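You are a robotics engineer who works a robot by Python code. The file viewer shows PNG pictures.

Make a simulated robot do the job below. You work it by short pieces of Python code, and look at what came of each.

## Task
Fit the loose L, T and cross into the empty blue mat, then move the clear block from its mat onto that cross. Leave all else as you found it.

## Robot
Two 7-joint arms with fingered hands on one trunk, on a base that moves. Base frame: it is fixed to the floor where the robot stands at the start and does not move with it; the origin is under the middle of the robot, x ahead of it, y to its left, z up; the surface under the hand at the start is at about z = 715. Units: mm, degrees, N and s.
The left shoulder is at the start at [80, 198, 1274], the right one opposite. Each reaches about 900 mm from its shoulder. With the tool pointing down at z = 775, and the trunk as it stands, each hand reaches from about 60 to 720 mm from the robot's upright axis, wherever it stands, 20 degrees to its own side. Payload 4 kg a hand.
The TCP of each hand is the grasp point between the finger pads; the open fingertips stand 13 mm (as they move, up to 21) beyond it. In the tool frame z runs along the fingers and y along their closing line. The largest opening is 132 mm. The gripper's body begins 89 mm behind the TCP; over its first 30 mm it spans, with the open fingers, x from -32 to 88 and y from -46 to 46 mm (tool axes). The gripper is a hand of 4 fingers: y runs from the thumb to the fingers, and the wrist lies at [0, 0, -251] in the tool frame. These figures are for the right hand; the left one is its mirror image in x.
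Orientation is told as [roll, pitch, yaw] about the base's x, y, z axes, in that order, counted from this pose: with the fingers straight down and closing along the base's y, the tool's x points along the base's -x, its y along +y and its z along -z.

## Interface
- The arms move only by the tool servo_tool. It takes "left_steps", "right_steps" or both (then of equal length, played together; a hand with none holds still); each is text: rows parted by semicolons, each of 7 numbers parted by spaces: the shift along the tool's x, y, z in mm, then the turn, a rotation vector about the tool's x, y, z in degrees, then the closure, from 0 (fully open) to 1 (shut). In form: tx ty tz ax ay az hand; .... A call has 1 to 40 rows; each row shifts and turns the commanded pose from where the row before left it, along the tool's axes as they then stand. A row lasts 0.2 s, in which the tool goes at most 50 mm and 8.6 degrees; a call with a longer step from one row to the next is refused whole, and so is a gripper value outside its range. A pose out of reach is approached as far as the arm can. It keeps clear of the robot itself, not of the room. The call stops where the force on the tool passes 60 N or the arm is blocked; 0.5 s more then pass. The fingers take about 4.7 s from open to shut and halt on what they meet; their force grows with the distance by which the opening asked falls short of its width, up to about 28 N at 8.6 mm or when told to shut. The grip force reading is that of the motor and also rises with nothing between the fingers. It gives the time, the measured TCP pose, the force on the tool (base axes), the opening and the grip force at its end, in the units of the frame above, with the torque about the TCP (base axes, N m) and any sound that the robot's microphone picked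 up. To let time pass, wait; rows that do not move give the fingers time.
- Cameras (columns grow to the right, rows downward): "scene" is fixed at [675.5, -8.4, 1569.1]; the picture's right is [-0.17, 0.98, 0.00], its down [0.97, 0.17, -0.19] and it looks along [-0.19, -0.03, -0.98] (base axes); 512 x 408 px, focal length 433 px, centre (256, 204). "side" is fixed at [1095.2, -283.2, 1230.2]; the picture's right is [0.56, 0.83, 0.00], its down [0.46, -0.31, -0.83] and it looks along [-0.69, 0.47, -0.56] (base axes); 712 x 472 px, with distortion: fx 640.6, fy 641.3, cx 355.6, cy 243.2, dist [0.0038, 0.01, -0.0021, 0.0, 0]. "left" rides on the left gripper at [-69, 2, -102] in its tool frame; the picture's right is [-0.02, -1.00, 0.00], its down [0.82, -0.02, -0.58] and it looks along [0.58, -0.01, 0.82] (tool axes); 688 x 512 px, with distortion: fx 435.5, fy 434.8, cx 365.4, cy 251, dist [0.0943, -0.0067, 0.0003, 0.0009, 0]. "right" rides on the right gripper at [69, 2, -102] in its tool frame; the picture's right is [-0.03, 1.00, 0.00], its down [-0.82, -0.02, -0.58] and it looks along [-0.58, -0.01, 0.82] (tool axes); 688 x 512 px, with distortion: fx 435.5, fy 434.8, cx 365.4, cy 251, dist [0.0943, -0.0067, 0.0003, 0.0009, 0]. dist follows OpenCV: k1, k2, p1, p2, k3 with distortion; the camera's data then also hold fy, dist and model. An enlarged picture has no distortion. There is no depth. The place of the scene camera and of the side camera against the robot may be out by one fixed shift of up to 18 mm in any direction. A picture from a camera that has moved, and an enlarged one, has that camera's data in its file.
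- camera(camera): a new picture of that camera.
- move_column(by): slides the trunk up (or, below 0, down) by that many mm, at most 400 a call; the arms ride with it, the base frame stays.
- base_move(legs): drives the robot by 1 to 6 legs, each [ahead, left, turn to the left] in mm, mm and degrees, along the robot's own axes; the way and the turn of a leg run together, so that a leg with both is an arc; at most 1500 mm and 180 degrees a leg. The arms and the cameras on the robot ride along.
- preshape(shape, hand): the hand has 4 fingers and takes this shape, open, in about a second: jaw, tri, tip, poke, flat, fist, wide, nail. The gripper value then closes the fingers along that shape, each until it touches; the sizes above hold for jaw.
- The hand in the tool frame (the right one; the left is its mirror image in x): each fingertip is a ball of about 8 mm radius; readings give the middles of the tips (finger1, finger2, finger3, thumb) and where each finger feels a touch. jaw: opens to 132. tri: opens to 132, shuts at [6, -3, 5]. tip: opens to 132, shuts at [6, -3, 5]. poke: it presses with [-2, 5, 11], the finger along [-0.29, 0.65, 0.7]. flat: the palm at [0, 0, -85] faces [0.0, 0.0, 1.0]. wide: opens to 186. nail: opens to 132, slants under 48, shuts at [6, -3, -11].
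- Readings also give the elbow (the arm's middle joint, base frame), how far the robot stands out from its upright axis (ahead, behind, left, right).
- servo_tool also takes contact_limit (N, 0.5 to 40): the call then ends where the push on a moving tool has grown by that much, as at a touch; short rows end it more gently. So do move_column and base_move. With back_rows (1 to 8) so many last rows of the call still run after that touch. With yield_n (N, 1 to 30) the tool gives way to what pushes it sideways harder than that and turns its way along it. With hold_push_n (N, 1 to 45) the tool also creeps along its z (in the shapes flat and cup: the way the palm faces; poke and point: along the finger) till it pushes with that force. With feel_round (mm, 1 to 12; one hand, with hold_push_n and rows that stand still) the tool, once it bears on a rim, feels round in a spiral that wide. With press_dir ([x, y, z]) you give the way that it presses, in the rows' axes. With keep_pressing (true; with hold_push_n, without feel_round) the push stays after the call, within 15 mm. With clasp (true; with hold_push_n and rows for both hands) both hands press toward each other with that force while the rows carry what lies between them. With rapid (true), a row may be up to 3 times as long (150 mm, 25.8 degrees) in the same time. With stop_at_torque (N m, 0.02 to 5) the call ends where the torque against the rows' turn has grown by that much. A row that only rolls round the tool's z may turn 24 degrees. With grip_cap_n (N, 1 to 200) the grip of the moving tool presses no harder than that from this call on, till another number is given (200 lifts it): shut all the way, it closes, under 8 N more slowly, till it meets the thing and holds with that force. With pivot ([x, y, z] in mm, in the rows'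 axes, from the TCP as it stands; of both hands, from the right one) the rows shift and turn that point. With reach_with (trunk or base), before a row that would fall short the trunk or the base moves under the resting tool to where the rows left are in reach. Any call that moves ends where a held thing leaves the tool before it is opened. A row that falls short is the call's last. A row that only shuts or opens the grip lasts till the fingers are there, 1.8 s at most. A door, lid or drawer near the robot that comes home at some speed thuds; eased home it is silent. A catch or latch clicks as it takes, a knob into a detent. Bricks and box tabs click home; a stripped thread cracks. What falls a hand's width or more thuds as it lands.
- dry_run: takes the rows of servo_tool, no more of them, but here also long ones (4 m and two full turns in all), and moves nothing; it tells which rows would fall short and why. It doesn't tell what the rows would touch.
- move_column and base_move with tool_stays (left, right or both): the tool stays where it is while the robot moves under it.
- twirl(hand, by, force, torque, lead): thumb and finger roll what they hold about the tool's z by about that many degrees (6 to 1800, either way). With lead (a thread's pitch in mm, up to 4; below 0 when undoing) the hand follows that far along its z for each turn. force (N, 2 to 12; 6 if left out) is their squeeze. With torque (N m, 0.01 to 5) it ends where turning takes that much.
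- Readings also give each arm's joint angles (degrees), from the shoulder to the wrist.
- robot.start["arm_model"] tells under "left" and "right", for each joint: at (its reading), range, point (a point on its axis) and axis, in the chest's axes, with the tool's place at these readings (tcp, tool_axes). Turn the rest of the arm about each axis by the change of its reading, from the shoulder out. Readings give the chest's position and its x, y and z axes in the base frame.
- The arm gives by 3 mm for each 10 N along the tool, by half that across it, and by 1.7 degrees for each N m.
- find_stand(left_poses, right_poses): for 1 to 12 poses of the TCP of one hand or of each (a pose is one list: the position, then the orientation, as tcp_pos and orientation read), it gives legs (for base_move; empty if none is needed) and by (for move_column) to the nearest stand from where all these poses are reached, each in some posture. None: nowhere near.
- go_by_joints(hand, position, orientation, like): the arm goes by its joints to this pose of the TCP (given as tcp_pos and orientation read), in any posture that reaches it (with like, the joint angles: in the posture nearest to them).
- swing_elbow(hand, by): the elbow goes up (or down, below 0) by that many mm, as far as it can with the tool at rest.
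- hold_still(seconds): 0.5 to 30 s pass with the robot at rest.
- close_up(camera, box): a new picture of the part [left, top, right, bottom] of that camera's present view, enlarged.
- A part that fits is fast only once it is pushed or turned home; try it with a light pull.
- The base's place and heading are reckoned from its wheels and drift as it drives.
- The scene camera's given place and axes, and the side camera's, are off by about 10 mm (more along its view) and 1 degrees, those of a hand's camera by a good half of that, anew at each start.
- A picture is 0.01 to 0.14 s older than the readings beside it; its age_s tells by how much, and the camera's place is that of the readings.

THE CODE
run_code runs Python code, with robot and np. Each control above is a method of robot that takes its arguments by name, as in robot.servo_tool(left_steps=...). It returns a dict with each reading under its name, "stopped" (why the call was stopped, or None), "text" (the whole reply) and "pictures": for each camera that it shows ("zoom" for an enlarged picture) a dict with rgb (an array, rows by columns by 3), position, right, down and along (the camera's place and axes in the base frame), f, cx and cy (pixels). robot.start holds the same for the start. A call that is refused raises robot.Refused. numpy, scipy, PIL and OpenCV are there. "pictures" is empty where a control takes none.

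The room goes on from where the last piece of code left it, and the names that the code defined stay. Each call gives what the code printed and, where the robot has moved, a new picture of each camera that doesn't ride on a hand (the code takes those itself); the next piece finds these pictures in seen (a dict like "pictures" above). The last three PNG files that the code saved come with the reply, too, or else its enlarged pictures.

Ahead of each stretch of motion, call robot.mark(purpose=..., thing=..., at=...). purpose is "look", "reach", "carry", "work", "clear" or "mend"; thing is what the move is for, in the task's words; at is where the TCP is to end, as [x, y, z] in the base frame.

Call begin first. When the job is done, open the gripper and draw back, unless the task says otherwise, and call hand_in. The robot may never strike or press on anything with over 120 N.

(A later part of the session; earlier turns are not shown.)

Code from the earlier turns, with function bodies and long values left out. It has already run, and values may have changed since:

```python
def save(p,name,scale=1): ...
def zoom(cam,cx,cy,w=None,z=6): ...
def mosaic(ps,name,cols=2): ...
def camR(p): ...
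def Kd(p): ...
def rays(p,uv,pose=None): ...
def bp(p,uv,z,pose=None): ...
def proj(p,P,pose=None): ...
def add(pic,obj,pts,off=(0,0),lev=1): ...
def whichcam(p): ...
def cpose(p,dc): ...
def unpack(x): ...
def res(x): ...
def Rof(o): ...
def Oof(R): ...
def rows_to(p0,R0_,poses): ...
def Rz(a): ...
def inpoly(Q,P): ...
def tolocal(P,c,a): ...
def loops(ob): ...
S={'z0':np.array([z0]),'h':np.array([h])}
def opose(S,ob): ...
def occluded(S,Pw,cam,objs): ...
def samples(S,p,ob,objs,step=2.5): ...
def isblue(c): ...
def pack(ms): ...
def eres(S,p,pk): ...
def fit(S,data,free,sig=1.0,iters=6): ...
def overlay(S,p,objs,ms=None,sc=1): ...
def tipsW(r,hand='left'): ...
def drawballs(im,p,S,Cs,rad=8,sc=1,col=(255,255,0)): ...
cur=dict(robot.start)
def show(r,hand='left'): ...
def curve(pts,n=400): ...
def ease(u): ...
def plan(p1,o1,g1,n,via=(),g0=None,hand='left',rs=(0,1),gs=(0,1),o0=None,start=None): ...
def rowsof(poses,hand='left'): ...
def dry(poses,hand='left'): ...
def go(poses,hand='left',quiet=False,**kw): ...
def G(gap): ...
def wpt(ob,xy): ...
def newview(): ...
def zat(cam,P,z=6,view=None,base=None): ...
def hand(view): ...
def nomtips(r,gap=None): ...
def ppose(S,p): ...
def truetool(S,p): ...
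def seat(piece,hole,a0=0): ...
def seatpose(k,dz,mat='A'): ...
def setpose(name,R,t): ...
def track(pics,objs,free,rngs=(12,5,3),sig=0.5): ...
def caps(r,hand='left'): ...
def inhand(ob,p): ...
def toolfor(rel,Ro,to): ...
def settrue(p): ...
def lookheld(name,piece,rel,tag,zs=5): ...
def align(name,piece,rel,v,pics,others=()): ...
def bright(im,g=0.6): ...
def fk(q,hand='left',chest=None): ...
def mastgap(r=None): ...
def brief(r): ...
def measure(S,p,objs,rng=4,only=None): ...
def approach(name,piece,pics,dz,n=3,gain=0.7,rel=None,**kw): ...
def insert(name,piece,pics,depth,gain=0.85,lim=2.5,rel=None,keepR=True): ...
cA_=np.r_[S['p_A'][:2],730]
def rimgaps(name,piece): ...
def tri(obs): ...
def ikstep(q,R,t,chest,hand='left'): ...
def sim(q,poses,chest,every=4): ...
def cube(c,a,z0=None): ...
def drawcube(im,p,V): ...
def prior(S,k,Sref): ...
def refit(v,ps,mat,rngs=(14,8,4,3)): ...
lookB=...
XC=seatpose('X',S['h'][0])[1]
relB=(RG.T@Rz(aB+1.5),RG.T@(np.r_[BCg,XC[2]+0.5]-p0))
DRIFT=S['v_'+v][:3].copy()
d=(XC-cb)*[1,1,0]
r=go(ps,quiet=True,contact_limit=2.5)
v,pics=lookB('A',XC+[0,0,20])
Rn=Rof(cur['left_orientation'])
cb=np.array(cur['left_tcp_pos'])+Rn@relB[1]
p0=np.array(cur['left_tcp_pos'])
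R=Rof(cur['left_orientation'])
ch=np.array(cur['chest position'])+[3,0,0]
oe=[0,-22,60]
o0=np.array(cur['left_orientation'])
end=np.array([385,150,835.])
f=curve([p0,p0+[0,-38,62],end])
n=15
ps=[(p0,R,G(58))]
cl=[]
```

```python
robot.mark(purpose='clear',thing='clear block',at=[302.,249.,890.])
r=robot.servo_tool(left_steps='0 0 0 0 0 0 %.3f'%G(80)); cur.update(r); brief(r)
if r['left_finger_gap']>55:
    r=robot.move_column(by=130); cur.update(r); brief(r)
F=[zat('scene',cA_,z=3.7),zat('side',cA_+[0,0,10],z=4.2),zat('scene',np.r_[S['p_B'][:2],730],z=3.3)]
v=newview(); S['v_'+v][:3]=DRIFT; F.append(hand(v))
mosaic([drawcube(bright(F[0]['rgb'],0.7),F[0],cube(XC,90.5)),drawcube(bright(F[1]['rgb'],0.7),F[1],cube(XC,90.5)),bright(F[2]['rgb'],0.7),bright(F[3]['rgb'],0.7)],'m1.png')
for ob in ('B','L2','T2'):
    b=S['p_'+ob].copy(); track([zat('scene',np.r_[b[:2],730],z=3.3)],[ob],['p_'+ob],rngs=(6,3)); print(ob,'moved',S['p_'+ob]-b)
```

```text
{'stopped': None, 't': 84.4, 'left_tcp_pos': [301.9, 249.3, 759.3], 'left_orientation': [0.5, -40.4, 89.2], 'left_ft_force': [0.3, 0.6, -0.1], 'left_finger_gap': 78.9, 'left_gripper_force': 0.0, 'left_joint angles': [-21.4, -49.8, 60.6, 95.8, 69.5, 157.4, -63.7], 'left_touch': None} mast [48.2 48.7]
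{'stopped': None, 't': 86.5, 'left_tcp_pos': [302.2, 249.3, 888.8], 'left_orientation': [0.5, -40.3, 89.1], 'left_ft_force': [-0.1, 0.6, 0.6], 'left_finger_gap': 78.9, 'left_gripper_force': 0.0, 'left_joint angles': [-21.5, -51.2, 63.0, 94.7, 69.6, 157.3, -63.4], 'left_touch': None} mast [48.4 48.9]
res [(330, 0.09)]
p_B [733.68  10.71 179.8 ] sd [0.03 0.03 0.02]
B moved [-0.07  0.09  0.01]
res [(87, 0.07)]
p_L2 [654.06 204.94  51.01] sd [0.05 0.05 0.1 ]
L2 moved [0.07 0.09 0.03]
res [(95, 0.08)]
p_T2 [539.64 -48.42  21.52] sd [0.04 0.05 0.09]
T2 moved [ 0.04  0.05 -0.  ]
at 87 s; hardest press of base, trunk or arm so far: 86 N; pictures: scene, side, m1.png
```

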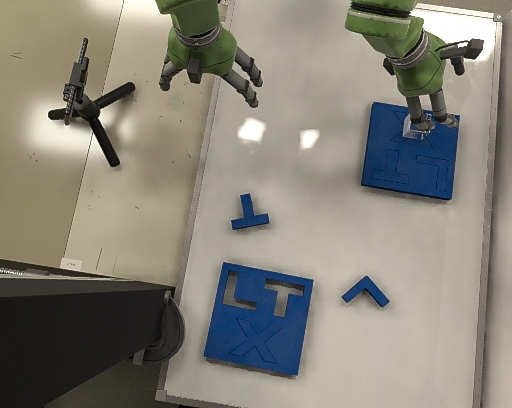

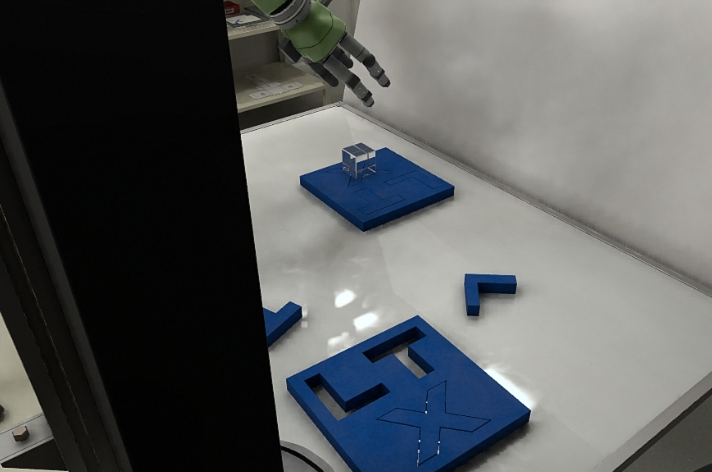

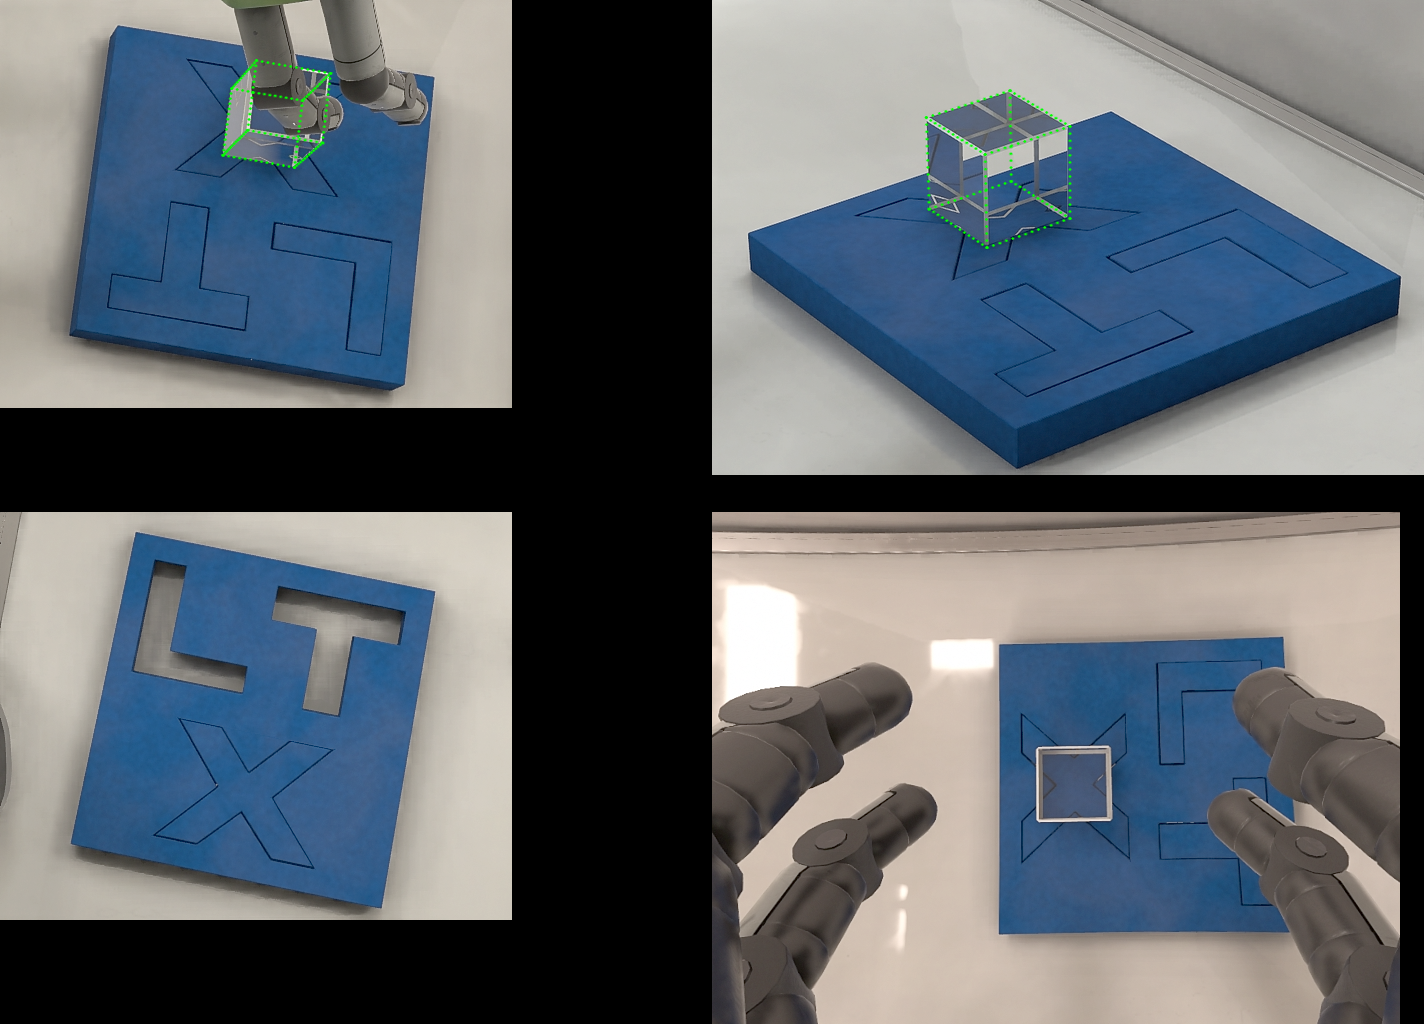

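Request:
hand_in()

```text
Handed in.
```

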